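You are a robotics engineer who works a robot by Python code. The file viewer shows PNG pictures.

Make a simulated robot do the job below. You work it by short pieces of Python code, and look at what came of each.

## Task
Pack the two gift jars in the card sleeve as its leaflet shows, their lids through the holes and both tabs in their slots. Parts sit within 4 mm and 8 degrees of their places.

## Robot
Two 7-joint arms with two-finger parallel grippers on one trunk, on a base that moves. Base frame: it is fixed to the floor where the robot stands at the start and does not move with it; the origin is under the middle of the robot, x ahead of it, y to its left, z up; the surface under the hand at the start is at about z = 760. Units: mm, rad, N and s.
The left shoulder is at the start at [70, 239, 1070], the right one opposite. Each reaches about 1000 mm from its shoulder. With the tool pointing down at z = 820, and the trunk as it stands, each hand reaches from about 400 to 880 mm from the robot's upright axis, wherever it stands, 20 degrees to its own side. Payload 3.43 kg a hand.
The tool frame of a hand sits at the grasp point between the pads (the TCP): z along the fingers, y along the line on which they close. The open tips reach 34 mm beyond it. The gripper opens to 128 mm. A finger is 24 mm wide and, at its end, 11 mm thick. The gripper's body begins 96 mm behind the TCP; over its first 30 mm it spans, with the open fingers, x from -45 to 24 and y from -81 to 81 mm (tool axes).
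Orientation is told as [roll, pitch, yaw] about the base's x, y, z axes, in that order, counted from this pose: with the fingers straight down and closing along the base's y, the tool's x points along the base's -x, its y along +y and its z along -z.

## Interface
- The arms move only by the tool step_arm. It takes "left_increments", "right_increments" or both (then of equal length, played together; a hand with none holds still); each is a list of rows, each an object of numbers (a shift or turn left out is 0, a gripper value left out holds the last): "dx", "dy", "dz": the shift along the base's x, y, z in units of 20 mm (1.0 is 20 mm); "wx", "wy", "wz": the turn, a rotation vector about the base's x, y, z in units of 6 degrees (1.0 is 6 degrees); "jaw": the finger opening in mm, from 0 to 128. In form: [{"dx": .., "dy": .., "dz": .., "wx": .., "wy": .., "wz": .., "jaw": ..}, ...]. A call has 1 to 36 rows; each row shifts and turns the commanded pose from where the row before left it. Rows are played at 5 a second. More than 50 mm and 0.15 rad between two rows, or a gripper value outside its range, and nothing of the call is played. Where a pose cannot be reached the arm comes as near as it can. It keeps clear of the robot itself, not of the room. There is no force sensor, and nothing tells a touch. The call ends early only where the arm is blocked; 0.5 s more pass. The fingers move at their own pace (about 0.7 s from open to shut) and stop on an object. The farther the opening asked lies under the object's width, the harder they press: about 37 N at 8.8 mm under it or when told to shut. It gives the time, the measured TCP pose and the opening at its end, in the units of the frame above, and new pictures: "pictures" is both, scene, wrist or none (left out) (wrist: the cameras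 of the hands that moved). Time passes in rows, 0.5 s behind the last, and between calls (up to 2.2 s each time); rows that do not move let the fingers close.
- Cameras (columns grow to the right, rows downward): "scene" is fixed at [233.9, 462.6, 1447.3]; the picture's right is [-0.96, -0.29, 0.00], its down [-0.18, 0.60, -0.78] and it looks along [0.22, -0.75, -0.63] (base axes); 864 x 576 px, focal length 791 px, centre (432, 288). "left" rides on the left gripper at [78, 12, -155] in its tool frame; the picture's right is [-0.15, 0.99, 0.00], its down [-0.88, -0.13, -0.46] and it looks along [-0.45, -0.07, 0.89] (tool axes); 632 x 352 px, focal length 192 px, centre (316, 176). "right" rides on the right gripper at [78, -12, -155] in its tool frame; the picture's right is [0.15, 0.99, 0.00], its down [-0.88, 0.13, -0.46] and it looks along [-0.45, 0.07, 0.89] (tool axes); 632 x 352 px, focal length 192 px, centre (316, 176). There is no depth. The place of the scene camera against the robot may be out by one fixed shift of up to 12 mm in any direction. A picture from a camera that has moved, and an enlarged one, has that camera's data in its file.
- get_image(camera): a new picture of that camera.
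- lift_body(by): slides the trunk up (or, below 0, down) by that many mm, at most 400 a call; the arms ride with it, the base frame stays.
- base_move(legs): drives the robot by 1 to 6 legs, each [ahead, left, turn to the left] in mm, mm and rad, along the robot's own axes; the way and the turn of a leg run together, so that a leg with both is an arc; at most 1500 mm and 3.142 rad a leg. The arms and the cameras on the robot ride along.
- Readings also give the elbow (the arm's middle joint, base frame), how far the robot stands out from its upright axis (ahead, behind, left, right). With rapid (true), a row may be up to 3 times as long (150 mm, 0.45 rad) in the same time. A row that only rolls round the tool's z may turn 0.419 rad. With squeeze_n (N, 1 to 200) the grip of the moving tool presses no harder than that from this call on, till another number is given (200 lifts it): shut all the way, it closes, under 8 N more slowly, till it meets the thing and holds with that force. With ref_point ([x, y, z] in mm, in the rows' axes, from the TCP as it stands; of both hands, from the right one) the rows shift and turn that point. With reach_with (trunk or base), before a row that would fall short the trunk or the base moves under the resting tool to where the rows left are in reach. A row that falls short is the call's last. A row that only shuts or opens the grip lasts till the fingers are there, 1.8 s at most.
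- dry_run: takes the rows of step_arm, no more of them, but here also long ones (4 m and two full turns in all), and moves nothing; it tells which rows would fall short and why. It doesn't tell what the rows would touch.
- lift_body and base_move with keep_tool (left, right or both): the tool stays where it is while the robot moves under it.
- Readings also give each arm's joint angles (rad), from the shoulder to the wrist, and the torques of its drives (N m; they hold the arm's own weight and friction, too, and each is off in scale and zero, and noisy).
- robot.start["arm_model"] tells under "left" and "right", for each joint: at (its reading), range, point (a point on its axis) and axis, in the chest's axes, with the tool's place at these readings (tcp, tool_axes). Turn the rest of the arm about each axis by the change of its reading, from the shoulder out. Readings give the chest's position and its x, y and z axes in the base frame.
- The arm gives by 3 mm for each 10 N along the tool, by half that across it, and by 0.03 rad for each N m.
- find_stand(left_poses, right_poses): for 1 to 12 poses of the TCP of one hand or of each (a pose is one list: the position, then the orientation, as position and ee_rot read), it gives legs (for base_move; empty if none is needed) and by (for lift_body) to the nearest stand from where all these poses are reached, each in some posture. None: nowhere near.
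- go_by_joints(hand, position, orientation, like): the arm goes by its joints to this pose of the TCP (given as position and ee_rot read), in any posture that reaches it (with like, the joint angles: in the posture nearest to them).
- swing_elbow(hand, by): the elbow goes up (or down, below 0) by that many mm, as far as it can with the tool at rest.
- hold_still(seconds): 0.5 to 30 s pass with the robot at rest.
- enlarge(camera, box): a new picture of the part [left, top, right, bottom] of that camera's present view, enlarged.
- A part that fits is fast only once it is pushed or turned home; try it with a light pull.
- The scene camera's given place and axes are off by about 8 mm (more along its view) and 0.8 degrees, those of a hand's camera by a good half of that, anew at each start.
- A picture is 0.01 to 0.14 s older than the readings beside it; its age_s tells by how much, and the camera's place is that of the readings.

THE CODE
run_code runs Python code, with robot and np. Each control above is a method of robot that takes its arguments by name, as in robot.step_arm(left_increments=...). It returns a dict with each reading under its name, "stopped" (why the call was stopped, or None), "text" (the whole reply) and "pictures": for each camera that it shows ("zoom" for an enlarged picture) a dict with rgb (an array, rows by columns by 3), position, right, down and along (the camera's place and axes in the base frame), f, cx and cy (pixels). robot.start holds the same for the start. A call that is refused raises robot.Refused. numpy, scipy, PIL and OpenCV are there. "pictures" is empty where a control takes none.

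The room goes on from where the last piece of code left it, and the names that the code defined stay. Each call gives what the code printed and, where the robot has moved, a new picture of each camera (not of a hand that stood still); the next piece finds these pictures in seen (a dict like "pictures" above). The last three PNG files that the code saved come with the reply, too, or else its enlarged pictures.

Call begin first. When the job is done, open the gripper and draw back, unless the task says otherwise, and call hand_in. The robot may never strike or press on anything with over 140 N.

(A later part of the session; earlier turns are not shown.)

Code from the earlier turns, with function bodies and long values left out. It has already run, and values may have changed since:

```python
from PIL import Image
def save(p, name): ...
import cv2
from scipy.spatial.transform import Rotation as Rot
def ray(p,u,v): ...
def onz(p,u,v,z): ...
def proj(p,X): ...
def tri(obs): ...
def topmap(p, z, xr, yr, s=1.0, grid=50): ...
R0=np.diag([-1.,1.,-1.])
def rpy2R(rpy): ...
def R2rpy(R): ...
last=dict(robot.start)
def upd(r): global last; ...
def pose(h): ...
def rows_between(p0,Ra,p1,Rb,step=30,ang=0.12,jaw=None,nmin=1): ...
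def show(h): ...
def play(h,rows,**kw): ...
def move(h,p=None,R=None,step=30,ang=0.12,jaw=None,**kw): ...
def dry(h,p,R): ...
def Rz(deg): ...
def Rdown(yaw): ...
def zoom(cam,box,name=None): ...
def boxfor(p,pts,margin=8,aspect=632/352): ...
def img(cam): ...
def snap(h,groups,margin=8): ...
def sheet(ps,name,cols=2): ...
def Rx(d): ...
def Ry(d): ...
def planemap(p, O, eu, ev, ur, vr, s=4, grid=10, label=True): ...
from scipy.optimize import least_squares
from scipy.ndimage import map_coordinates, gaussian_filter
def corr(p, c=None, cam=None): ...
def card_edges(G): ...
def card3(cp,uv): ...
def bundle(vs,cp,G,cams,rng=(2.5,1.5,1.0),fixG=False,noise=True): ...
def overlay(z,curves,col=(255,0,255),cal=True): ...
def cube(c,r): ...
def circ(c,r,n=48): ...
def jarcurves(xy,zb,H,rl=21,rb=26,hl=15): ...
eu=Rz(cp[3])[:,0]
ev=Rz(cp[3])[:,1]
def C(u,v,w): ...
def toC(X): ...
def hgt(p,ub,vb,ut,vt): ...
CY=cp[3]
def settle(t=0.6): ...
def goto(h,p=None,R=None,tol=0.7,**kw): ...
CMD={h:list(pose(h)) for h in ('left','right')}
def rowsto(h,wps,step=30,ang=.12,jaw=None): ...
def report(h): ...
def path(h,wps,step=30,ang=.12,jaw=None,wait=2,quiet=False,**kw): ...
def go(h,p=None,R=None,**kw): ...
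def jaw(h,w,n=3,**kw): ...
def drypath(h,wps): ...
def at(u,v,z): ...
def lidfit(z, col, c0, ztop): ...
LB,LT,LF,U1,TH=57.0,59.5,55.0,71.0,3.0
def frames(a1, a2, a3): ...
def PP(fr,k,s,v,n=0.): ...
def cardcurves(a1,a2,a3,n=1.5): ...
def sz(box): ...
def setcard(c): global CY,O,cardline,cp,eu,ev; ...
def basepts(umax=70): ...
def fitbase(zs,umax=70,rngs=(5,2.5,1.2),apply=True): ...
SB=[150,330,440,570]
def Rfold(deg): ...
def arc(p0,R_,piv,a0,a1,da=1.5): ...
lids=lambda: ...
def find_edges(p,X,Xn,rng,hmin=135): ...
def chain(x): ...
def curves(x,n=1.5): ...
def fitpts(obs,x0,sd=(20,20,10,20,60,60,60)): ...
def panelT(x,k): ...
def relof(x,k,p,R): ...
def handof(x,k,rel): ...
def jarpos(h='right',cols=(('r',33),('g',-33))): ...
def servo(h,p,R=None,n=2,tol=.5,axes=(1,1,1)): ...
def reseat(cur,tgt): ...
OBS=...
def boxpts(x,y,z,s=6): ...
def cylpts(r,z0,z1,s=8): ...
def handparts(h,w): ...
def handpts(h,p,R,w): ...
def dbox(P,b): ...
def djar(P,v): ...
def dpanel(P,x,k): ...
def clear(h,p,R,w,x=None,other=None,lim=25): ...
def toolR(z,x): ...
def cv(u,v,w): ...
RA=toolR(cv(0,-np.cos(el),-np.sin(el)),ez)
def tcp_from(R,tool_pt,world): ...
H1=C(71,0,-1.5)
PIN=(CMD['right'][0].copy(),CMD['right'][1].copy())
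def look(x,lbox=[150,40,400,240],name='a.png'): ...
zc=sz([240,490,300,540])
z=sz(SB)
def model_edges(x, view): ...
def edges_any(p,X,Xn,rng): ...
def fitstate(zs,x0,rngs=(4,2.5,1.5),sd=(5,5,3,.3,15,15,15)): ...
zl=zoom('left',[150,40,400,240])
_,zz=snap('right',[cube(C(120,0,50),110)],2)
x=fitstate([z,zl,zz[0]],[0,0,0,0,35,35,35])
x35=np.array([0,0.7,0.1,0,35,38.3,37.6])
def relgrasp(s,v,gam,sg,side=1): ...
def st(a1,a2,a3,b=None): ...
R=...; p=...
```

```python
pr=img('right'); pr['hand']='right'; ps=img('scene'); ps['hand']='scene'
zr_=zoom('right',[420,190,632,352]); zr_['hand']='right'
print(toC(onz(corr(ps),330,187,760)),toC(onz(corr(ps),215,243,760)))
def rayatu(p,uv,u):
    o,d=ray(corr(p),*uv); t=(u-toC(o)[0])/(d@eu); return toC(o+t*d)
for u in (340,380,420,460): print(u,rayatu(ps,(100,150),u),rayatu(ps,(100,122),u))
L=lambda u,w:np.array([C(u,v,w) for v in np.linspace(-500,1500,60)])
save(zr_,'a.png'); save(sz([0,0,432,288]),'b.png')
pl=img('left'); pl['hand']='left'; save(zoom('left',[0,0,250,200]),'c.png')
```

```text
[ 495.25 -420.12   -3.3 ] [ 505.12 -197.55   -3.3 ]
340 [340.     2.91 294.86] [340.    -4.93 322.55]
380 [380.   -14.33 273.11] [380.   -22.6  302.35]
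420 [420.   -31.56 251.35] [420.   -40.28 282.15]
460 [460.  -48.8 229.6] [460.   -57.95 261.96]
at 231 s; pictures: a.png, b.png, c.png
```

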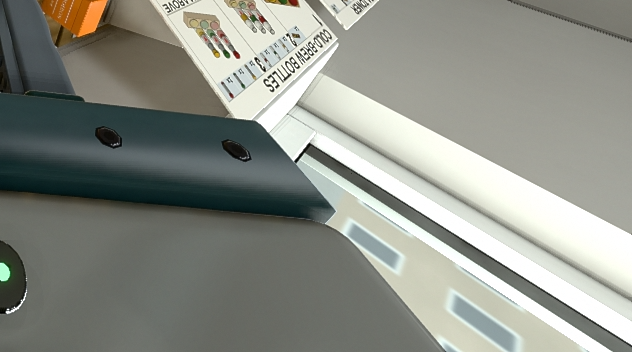

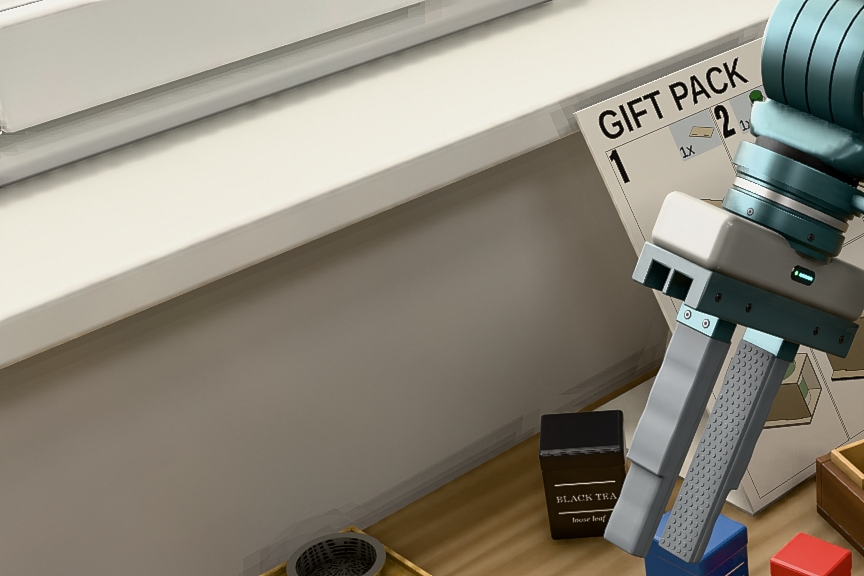

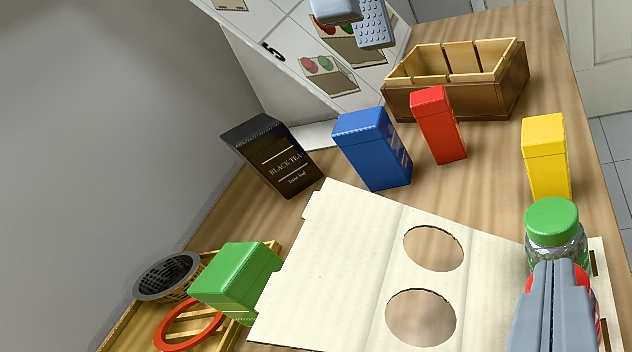

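```python
def uw(p,uv):
    o,d=ray(corr(p),*uv); a=toC(o); return np.array([a[0],a[2]]),np.array([d@eu,d[2]])
def inter(a,b):
    t=np.linalg.solve(np.c_[a[1],-b[1]],b[0]-a[0]); return a[0]+t[0]*a[1]
for ruv in ((330,78),(630,220),(315,95),(630,262),(305,108),(630,290)):
    print(ruv,inter(uw(ps,(100,143.5)),uw(zr_,ruv)),inter(uw(ps,(100,121)),uw(zr_,ruv)))
for ruv in ((330,78),(630,220)): print(toC(corr(zr_)['position']),uw(zr_,ruv))
```

```text
(330, 78) [345.53 298.41] [398.92 293.85]
(630, 220) [168.49 393.07] [182.3  402.93]
(315, 95) [344.16 299.14] [397.17 294.73]
(630, 262) [170.31 392.09] [184.42 401.86]
(305, 108) [341.3  300.67] [393.51 296.57]
(630, 290) [171.34 391.54] [185.63 401.25]
[  69.01 -226.75  322.04] (array([ 69.01, 322.04]), array([ 0.39, -0.03]))
[  69.01 -226.75  322.04] (array([ 69.01, 322.04]), array([0.36, 0.26]))
at 231 s; pictures: none, as the robot has not moved
```

```python
Rv=Rz(CY)@Ry(-30)@R0
wp=[(at(200,-150,970),Rv)]
if drypath('right',wp):
    path('right',wp,wait=3)
pr=img('right'); pr['hand']='right'
im=pr['rgb'].copy()
cs=[np.array([C(*rayatu(ps,(100,143.5),u)[[0]],v,rayatu(ps,(100,143.5),u)[2]) for v in np.linspace(-500,500,40)]) for u in (400,440,480,520)]
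Image.fromarray(cv2.resize(overlay(pr,cs),None,fx=2,fy=2)).save('a.png'); print(last['left_joint torques'])
```

```text
1 every row is in reach
right at [ 554.9 -192.8  970.9] card [ 199.51 -148.86  207.6 ] meas-cmd(card) [-0.49  1.14  0.9 ] rot [-0.17 -0.13  0.34] jaw 33.0 q [ 2.1   0.64 -1.86  2.24 -1.7   1.56 -1.15]
[19.9, 2.25, 3.69, -0.83, -2.13, -0.08, 0.17]
at 233 s; pictures: scene, right, a.png
```

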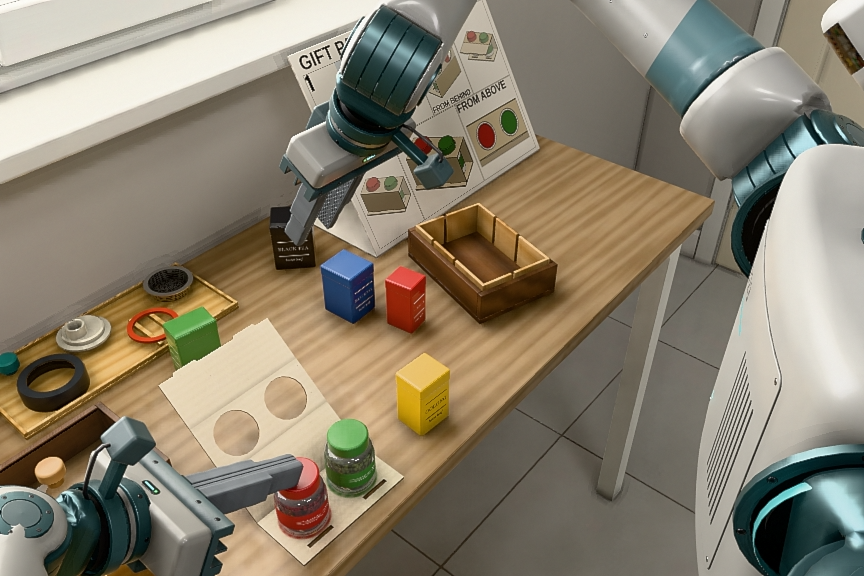

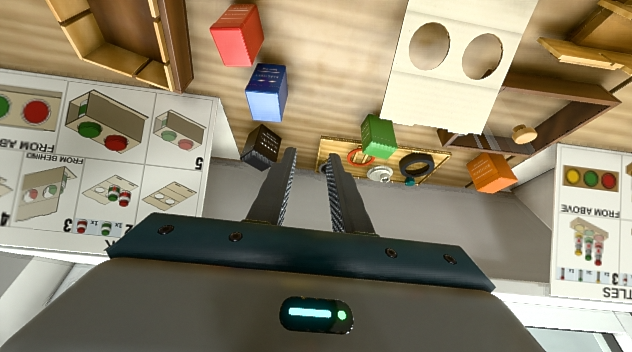

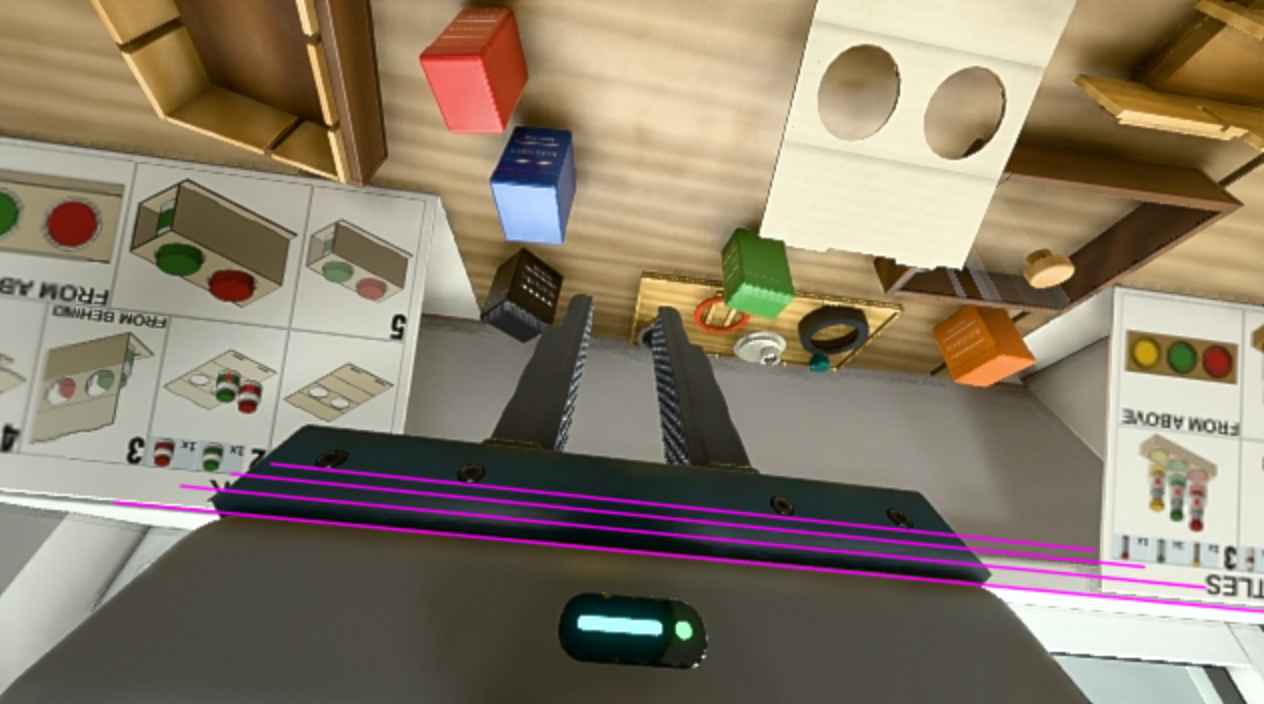

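```python
OBS['sill']=([475,700],[-900,600],[215,260]); OBS['leaf_lo']=([285,500],[-760,-330],[-3,90]); OBS['leaf_mid']=([335,500],[-760,-330],[90,180]); OBS['leaf_hi']=([385,500],[-760,-330],[180,280])
OBS['box']=([172,315],[93,285],[-3,40])
relF=relgrasp(30,-45,58,1)
pG,RG=handof(x35,3,relF)
pre=pG-45*ev-RG[:,2]*10
wps=[(pre+[0,0,70]-eu*20,RG),(pre,RG)]
rows,_=rowsto('right',wps,30,.12)
p0,Ra=CMD['right']
for t in np.linspace(0,1,6):
    R=Rot.from_rotvec(Rot.from_matrix(RG@Ra.T).as_rotvec()*t).as_matrix()@Ra; print(round(t,1),clear('right',p0+(wps[0][0]-p0)*t,R,36,x35,None,30))
print('pre',clear('right',pre,RG,36,x35,None,30)); print('g',clear('right',pG,RG,36,x35,None,30))
sw=[handof(st(th,th+3.3,th+2.6),3,relF) for th in (35,50,65,80,97)]
if drypath('right',wps+sw):
    path('right',wps[:1],step=20,ang=.09,jaw=36,wait=1)
    path('right',wps[1:],step=12,wait=4)
    z,zl=look(x35); _,zz=snap('right',[cube(pG,55)],2); Image.fromarray(overlay(zz[0],curves(x35))).save('b.png'); print(last['left_joint torques'],toC(last['right_elbow']))
```

```text
0.0 
0.2 
0.4 
0.6 
0.8 
1.0 
pre body/black:20 wrist/leaf_hi:22 fing/p3:22
g fing/p3:16 fing/p2:29
9 every row is in reach
right at [ 568.5 -153.9  943.8] card [ 195.08 -107.89  180.5 ] meas-cmd(card) [-2.75  4.35  1.36] rot [ 0.28 -0.2   0.02] jaw 36.3 q [ 1.7   0.83 -1.77  1.57 -0.45  1.29 -0.35]
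right at [ 586.  -165.7  874.5] card [ 215.96 -111.03  111.2 ] meas-cmd(card) [-1.88  1.21  2.06] rot [ 0.45 -0.07 -0.02] jaw 36.3 q [ 1.59  0.8  -1.8   1.47 -0.47  1.29 -0.47]
[19.84, 2.17, 3.74, -0.55, -2.09, -0.22, 0.18] [ 194.76 -517.65  303.8 ]
at 241 s; pictures: scene, right, a.png, b.png
```

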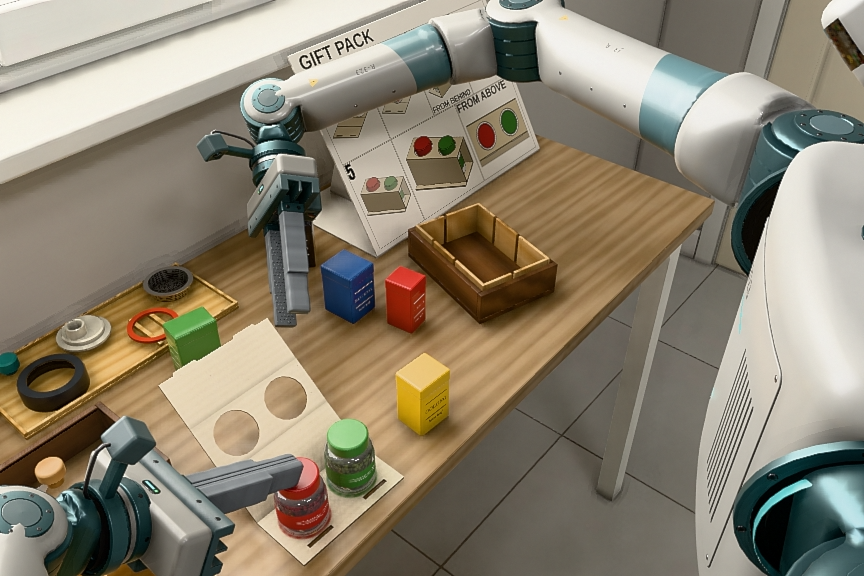

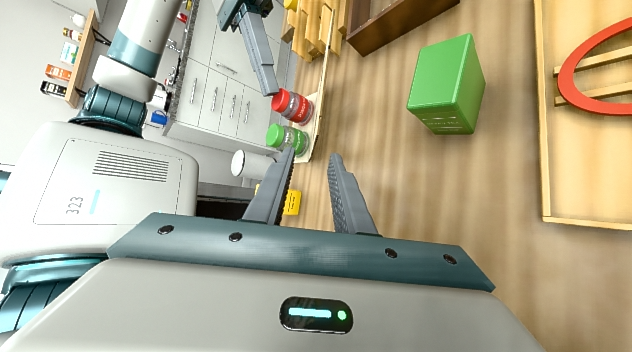

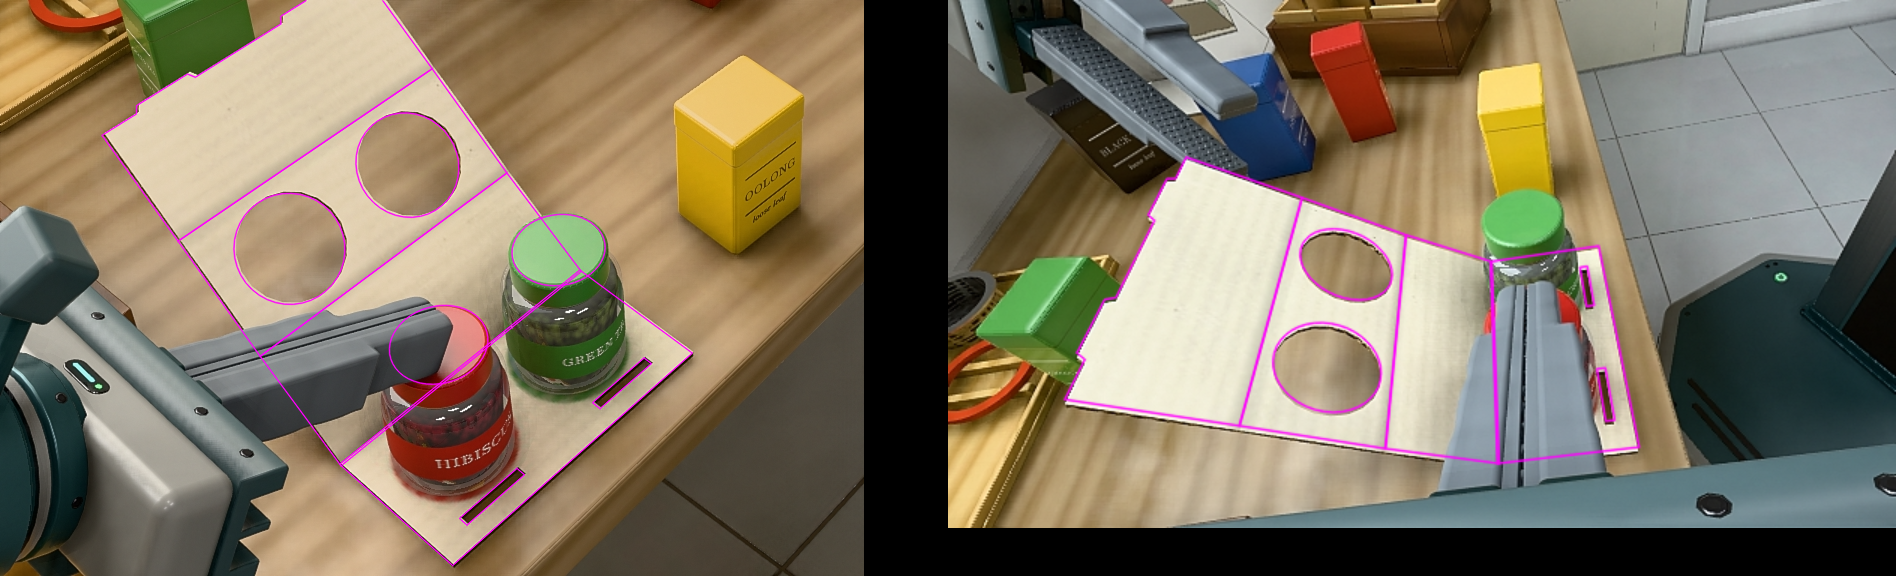

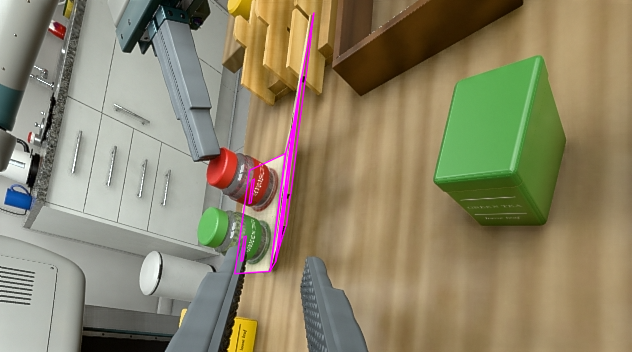

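```python
CMD['right'][0]=CMD['right'][0]+cv(-1.9,1.2,1.8)
go('right',pG,RG,step=8,wait=3)
servo('right',pG)
jaw('right',12,n=3,squeeze_n=18)
jaw('right',0,n=6); settle(1.0); report('right')
z,zl=look(x35); fitbase([z],65,apply=False); _,zz=snap('right',[cube(pG,55)],2); Image.fromarray(overlay(zz[0],curves(x35))).save('b.png')
```

```text
right at [ 602.3 -117.4  866.5] card [209.93 -60.41 103.2 ] meas-cmd(card) [-1.18  1.54 -0.77] rot [ 0.37 -0.05  0.13] jaw 36.3 q [ 1.57  0.7  -1.78  1.42 -0.48  1.24 -0.45]
right at [ 602.3 -119.9  868.1] card [211.   -62.67 104.8 ] meas-cmd(card) [ 0.01 -0.98  0.25] rot [ 0.44 -0.15 -0.1 ] jaw 36.3 q [ 1.57  0.7  -1.78  1.42 -0.48  1.25 -0.45]
right at [ 602.1 -120.1  868.1] card [210.91 -62.93 104.8 ] meas-cmd(card) [-0.08 -1.24  0.25] rot [ 0.37 -0.06 -0.1 ] jaw 11.8 q [ 1.57  0.7  -1.78  1.42 -0.48  1.25 -0.44]
right at [ 601.5 -119.4  867.9] card [210.07 -62.56 104.6 ] meas-cmd(card) [-0.92 -0.87  0.05] rot [ 0.29 -0.04 -0.12] jaw 2.4 q [ 1.59  0.7  -1.81  1.42 -0.45  1.24 -0.46]
right at [ 601.5 -119.4  867.9] card [210.07 -62.56 104.6 ] meas-cmd(card) [-0.92 -0.87  0.05] rot [ 0.29 -0.04 -0.12] jaw 2.4 q [ 1.59  0.7  -1.81  1.42 -0.45  1.24 -0.46]
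base [438.66  27.36 -25.47] shift(card) [-0.02  0.03] dyaw -0.03 n [78] med 0.07
at 249 s; pictures: scene, right, a.png, b.png
```

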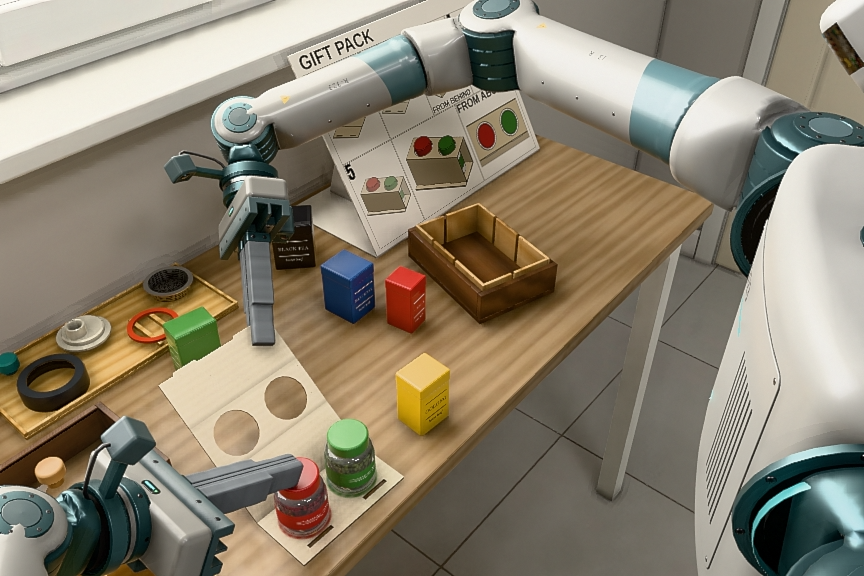

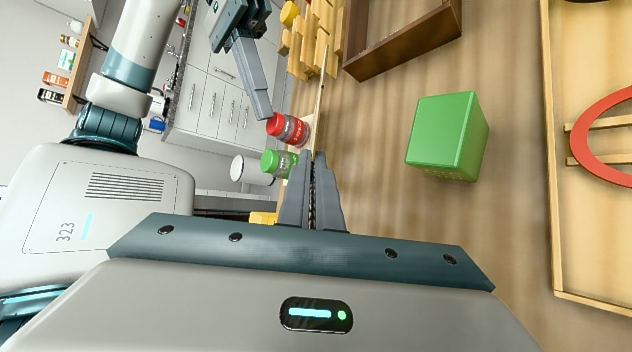

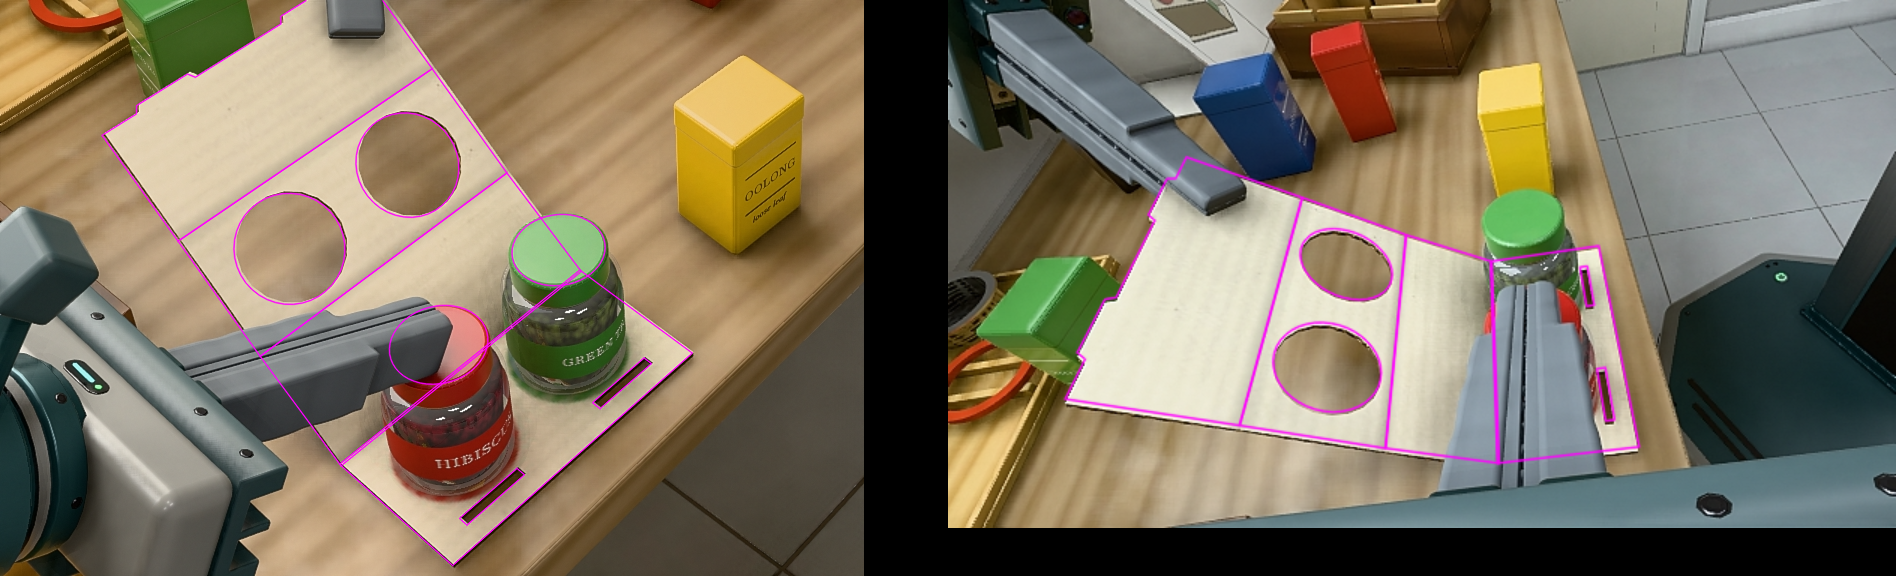

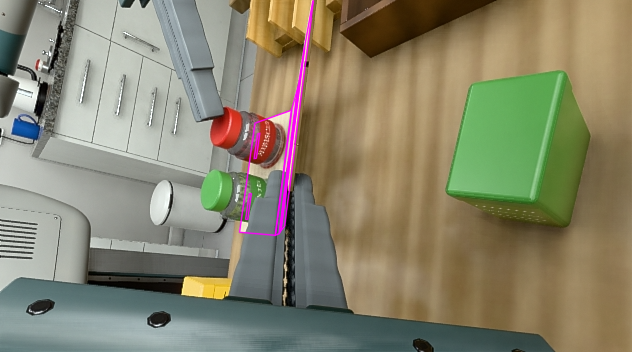

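```python
relG=relof(x35,3,*CMD['right'])
RA2=Rz(20)@RA; pA2=tcp_from(RA2,(-12,0,34),C(38.5,43,68.5))
print(clear('left',pA2,RA2,0,st(92,102,92),('right',*handof(st(92,102,92),3,relG),3),30))
c=CMD['left'][0]
path('left',[(c+[0,0,14],None)],step=2.5,wait=0,quiet=True)
path('left',[(pA2+[0,0,11],RA2)],ang=.05,wait=2,quiet=True)
path('left',[(pA2+[0,0,3],None),(pA2+[0,0,0],None)],step=2,wait=1); print(last['left_joint torques'])
go('left',pA2+[0,0,-4],step=1,wait=2); print(last['left_joint torques'])
z,zl=look(x35); fitbase([z],65,apply=False)
```

```text
fing/Rjar:0 fing/p2:4 fing/p3:5 fing/p1:23 body/racktab:27
left at [495.5  74.2 858.3] card [31.19 66.74 95.  ] meas-cmd(card) [ 0.8   1.75 -0.89] rot [-0.19  0.27  0.06] jaw 0.2 q [ 1.49  0.94 -1.73  2.08  2.28 -0.59  2.1 ]
[20.55, 2.04, 6.59, -0.21, -0.02, 0.34, 0.12]
left at [495.6  72.3 857.9] card [32.09 65.07 94.6 ] meas-cmd(card) [1.7  0.07 2.71] rot [-0.79  0.1  -0.06] jaw 0.2 q [ 1.48  0.94 -1.72  2.08  2.29 -0.59  2.09]
[15.26, 1.53, 2.67, -0.47, -1.76, -1.07, 0.15]
base [438.3   27.59 -25.42] shift(card) [-0.45  0.09] dyaw 0.01 n [70] med 0.07
at 256 s; pictures: scene, left, a.png
```

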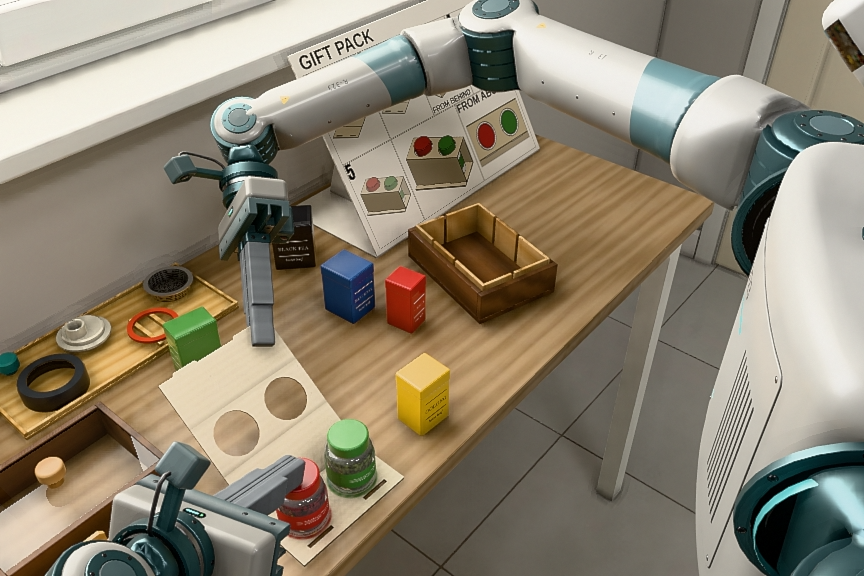

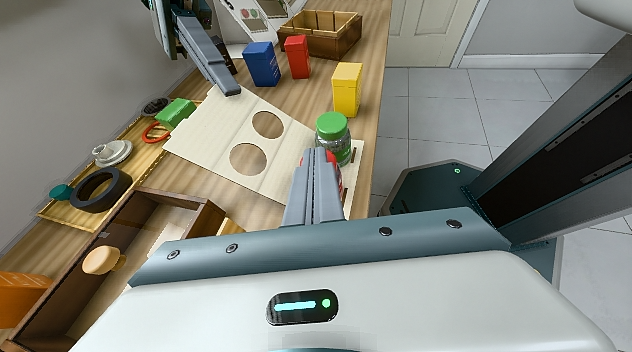

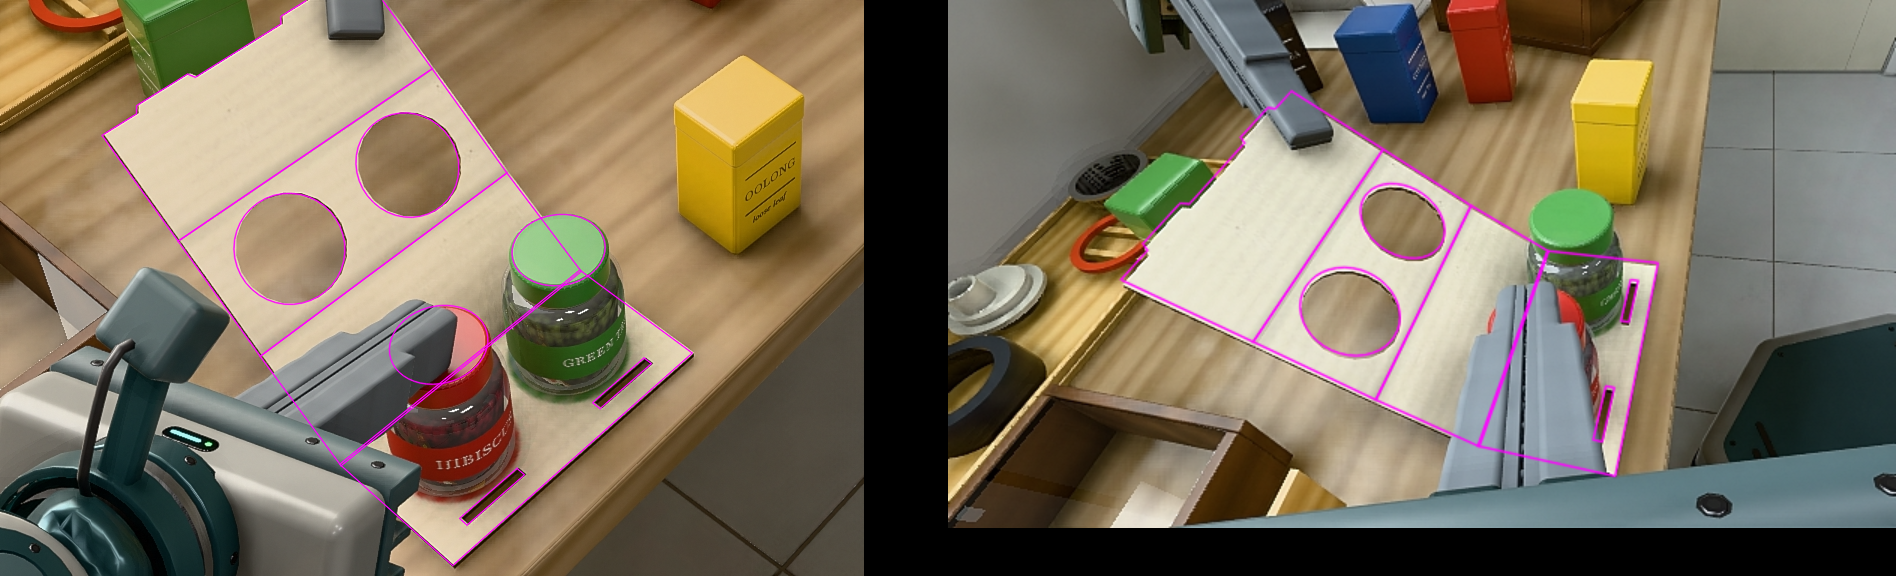

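```python
def shape(a1):
    t=np.clip((a1-35)/23,0,1); a2=a1+3.3+6*t; return st(a1,a2,a2-.7-8*t)
def swing(h,k,rel,fn,a,b,da=1.25,**kw):
    n=int(np.ceil(abs(b-a)/da)); return path(h,[handof(fn(t),k,rel) for t in np.linspace(a,b,n+1)[1:]],**kw)
drypath('right',[handof(shape(t),3,relG) for t in np.arange(40,93,4)])
swing('right',3,relG,shape,35,70,wait=3)
print(last['left_joint torques'])
SB=[150,290,450,570]
z,zl=look(shape(70),[150,20,400,240]); fitbase([z],65,apply=False); x=fitstate([z,zl],shape(70))
```

```text
14 every row is in reach
right at [522.5 -82.2 930. ] card [122.75 -62.9  166.7 ] meas-cmd(card) [ 1.97 -1.05  0.25] rot [ 0.36 -0.43 -0.09] jaw 2.4 q [ 1.98  0.78 -1.96  2.06 -1.01  0.78 -0.01]
[15.08, 2.44, 2.23, -0.3, -1.72, -0.87, 0.25]
base [438.21  27.71 -25.55] shift(card) [-0.58  0.15] dyaw -0.11 n [66] med 0.07
state [-0.56 -0.38 -0.41 -2.11 67.75 78.59 70.11] creases [69.86 10.84 -8.47] n [181, 167] med 0.3
at 262 s; pictures: scene, right, a.png
```

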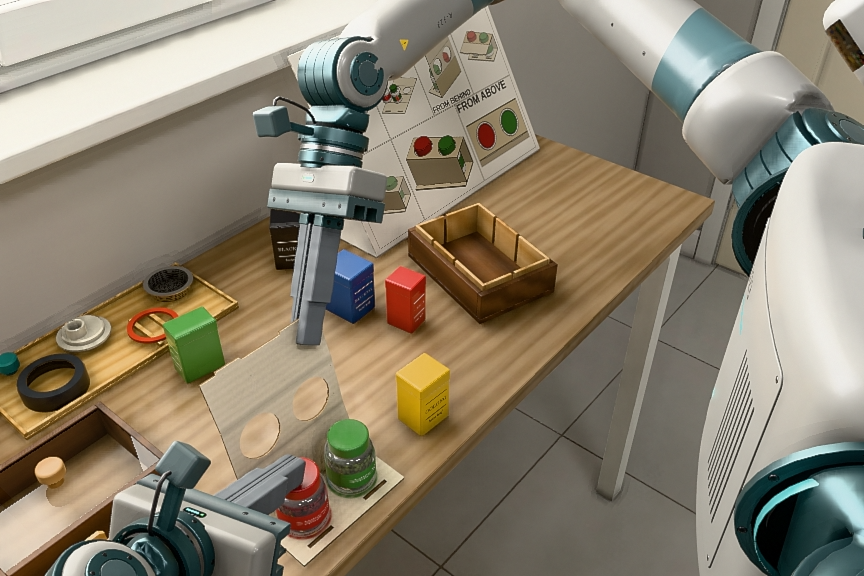

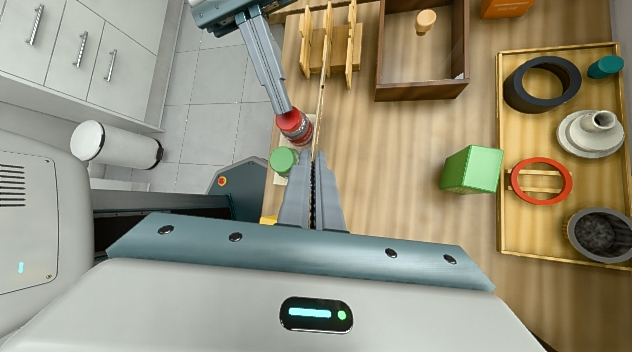

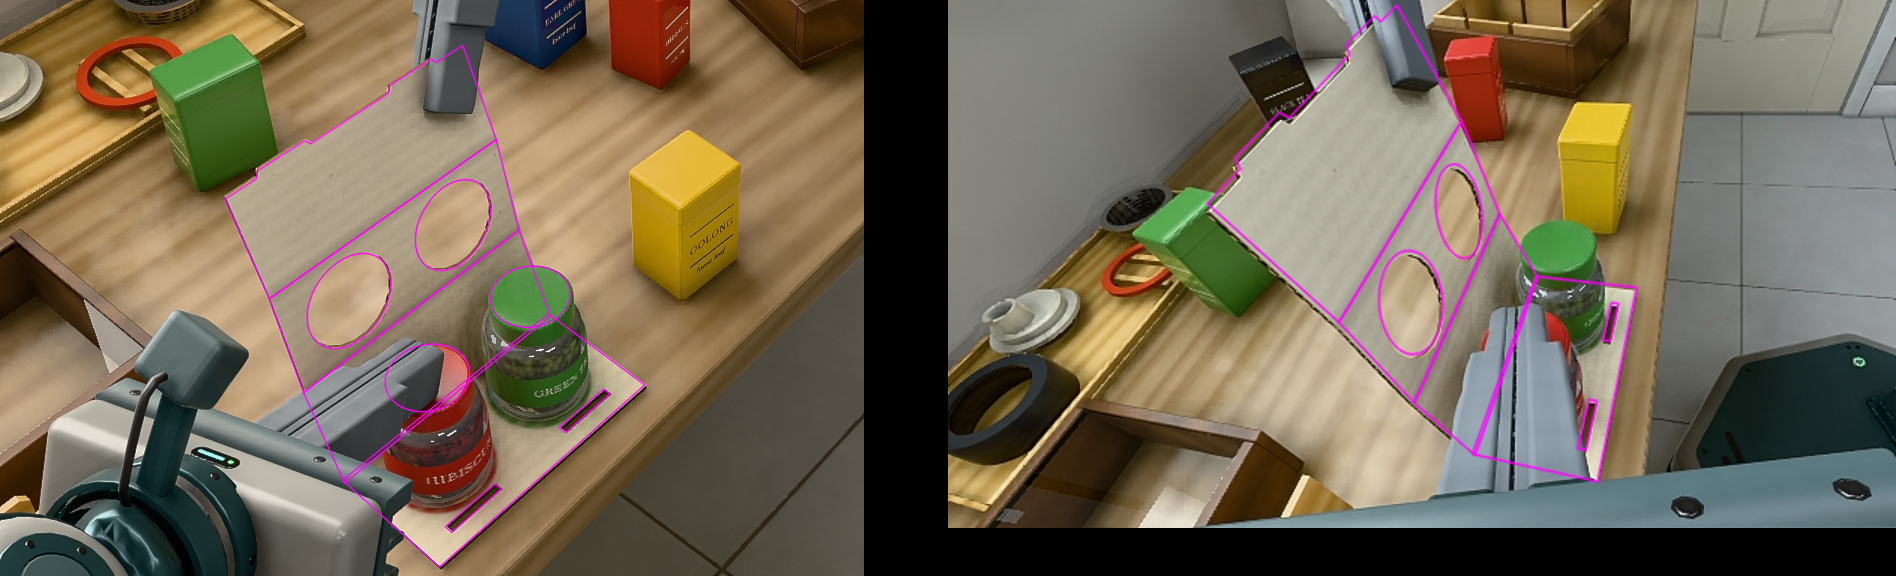

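```python
swing('right',3,relG,shape,70,89,da=1.0,wait=3)
print(last['left_joint torques'])
z,zl=look(shape(89),[180,20,400,240]); fitbase([z],65,apply=False); x=fitstate([z,zl],shape(89),sd=(5,5,3,.05,15,15,15))
_,zz=snap('right',[cube(C(55,0,50),55)],2); sheet([overlay(zz[0],curves(x)+lids()),zz[0]],'b.png')
```

```text
right at [468.9 -55.9 934.9] card [ 63.05 -62.17 171.6 ] meas-cmd(card) [-0.35 -0.22 -1.87] rot [ 0.39 -0.04 -0.07] jaw 2.4 q [ 2.24  0.65 -2.14  2.37 -1.61  0.62  0.61]
[15.8, 1.98, 2.63, -0.55, -1.68, -0.74, 0.12]
base [438.39  27.55 -25.35] shift(card) [-0.35  0.09] dyaw 0.09 n [65] med 0.11
state [-0.41  0.05 -0.   -1.01 88.29 98.41 90.19] creases [89.3  10.13 -8.22] n [170, 140] med 0.19
at 266 s; pictures: scene, right, a.png, b.png
```

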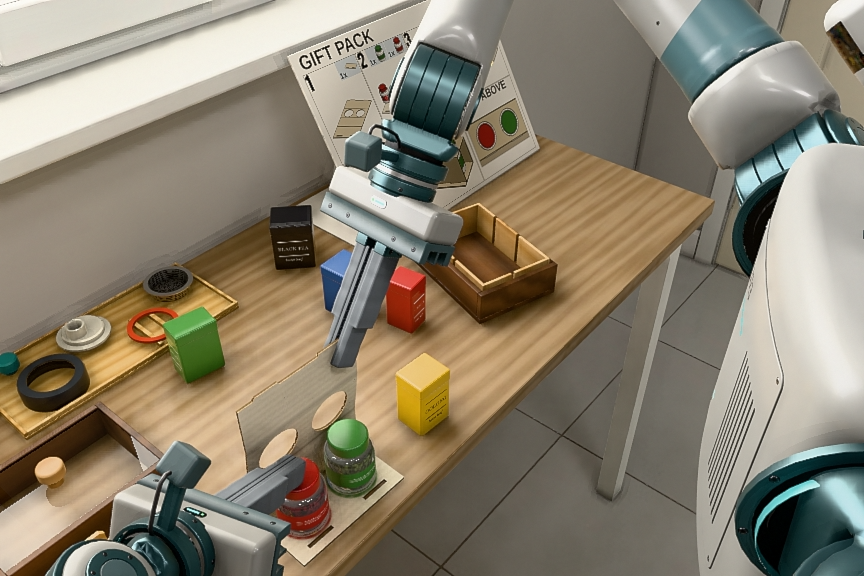

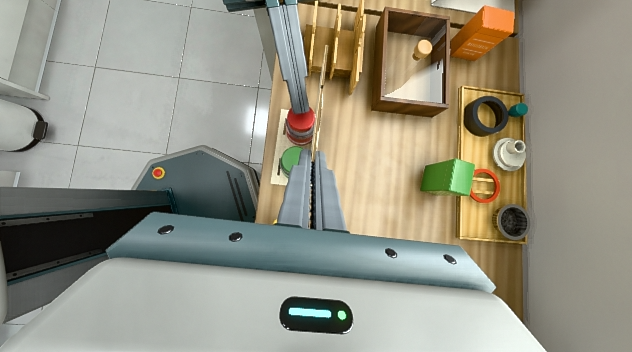

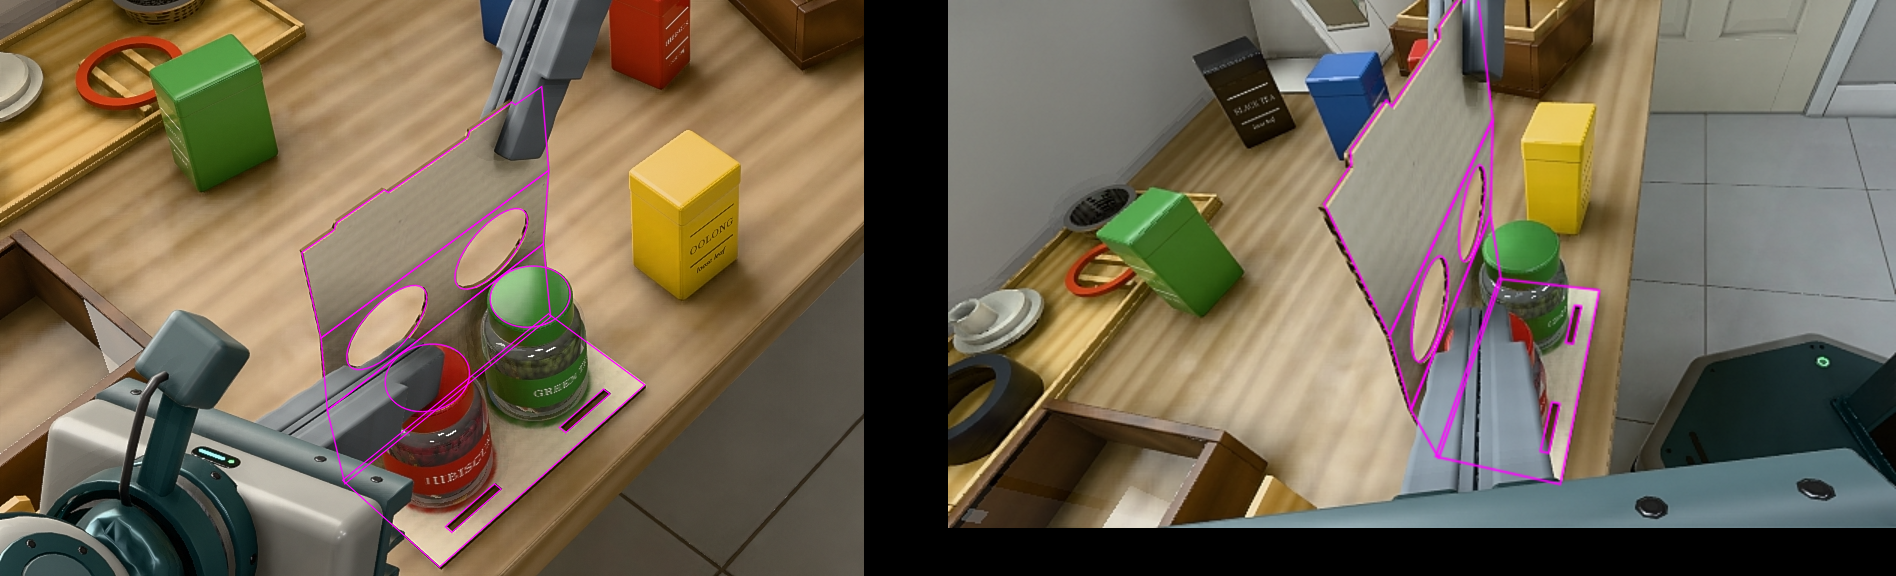

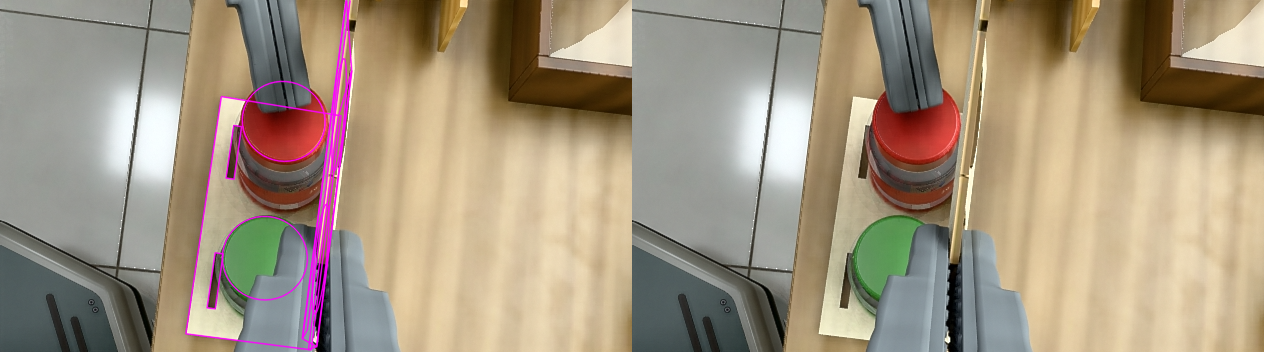

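```python
swing('right',3,relG,shape,89,93,da=.8,wait=3); settle(6)
z,zl=look(shape(93),[180,20,400,240],'b.png'); fitbase([z],65,apply=False); x=fitstate([z,zl],shape(93),sd=(5,5,3,.05,15,15,15))
def shapeback(t):
    a=shape(93); b=st(68,71.5,71); return a+(b-a)*t
swing('right',3,relG,shapeback,0,1,da=.05,wait=3)
jaw('right',40,n=5); settle(1)
z,zl=look(shapeback(1),[150,20,400,240]); fitbase([z],65,apply=False); x=fitstate([z,zl],shapeback(1),rngs=(7,4,2,1.5),sd=(5,5,3,.05,15,15,15))
z,zl=look(x,[150,20,400,240])
```

```text
right at [456.4 -51.  935.4] card [ 49.65 -63.11 172.1 ] meas-cmd(card) [-1.55 -1.15 -0.4 ] rot [ 0.43 -0.13  0.02] jaw 2.4 q [ 2.25  0.62 -2.13  2.44 -1.77  0.66  0.77]
base [438.25  27.79 -25.52] shift(card) [-0.58  0.25] dyaw -0.09 n [67] med 0.08
state [ -0.65   0.19   0.02  -0.64  91.66 102.69  94.52] creases [92.31 11.03 -8.17] n [156, 134] med 0.2
right at [530.2 -86.2 927.6] card [131.42 -63.2  164.3 ] meas-cmd(card) [ 1.34 -1.37  0.47] rot [-0.18  0.03  0.28] jaw 2.4 q [ 2.    0.77 -1.99  2.03 -0.98  0.78 -0.05]
right at [529.3 -85.4 925.6] card [130.26 -62.87 162.3 ] meas-cmd(card) [ 0.19 -1.04 -1.53] rot [-0.18  0.03  0.28] jaw 40.5 q [ 1.99  0.77 -1.99  2.03 -0.98  0.78 -0.05]
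base [438.31  27.76 -25.46] shift(card) [-0.52  0.24] dyaw -0.02 n [66] med 0.07
state [-0.56  0.22 -0.16 -0.49 66.48 72.02 71.93] creases [66.97  5.54 -0.09] n [166, 178] med 0.23
at 281 s; pictures: scene, right, b.png, a.png
```

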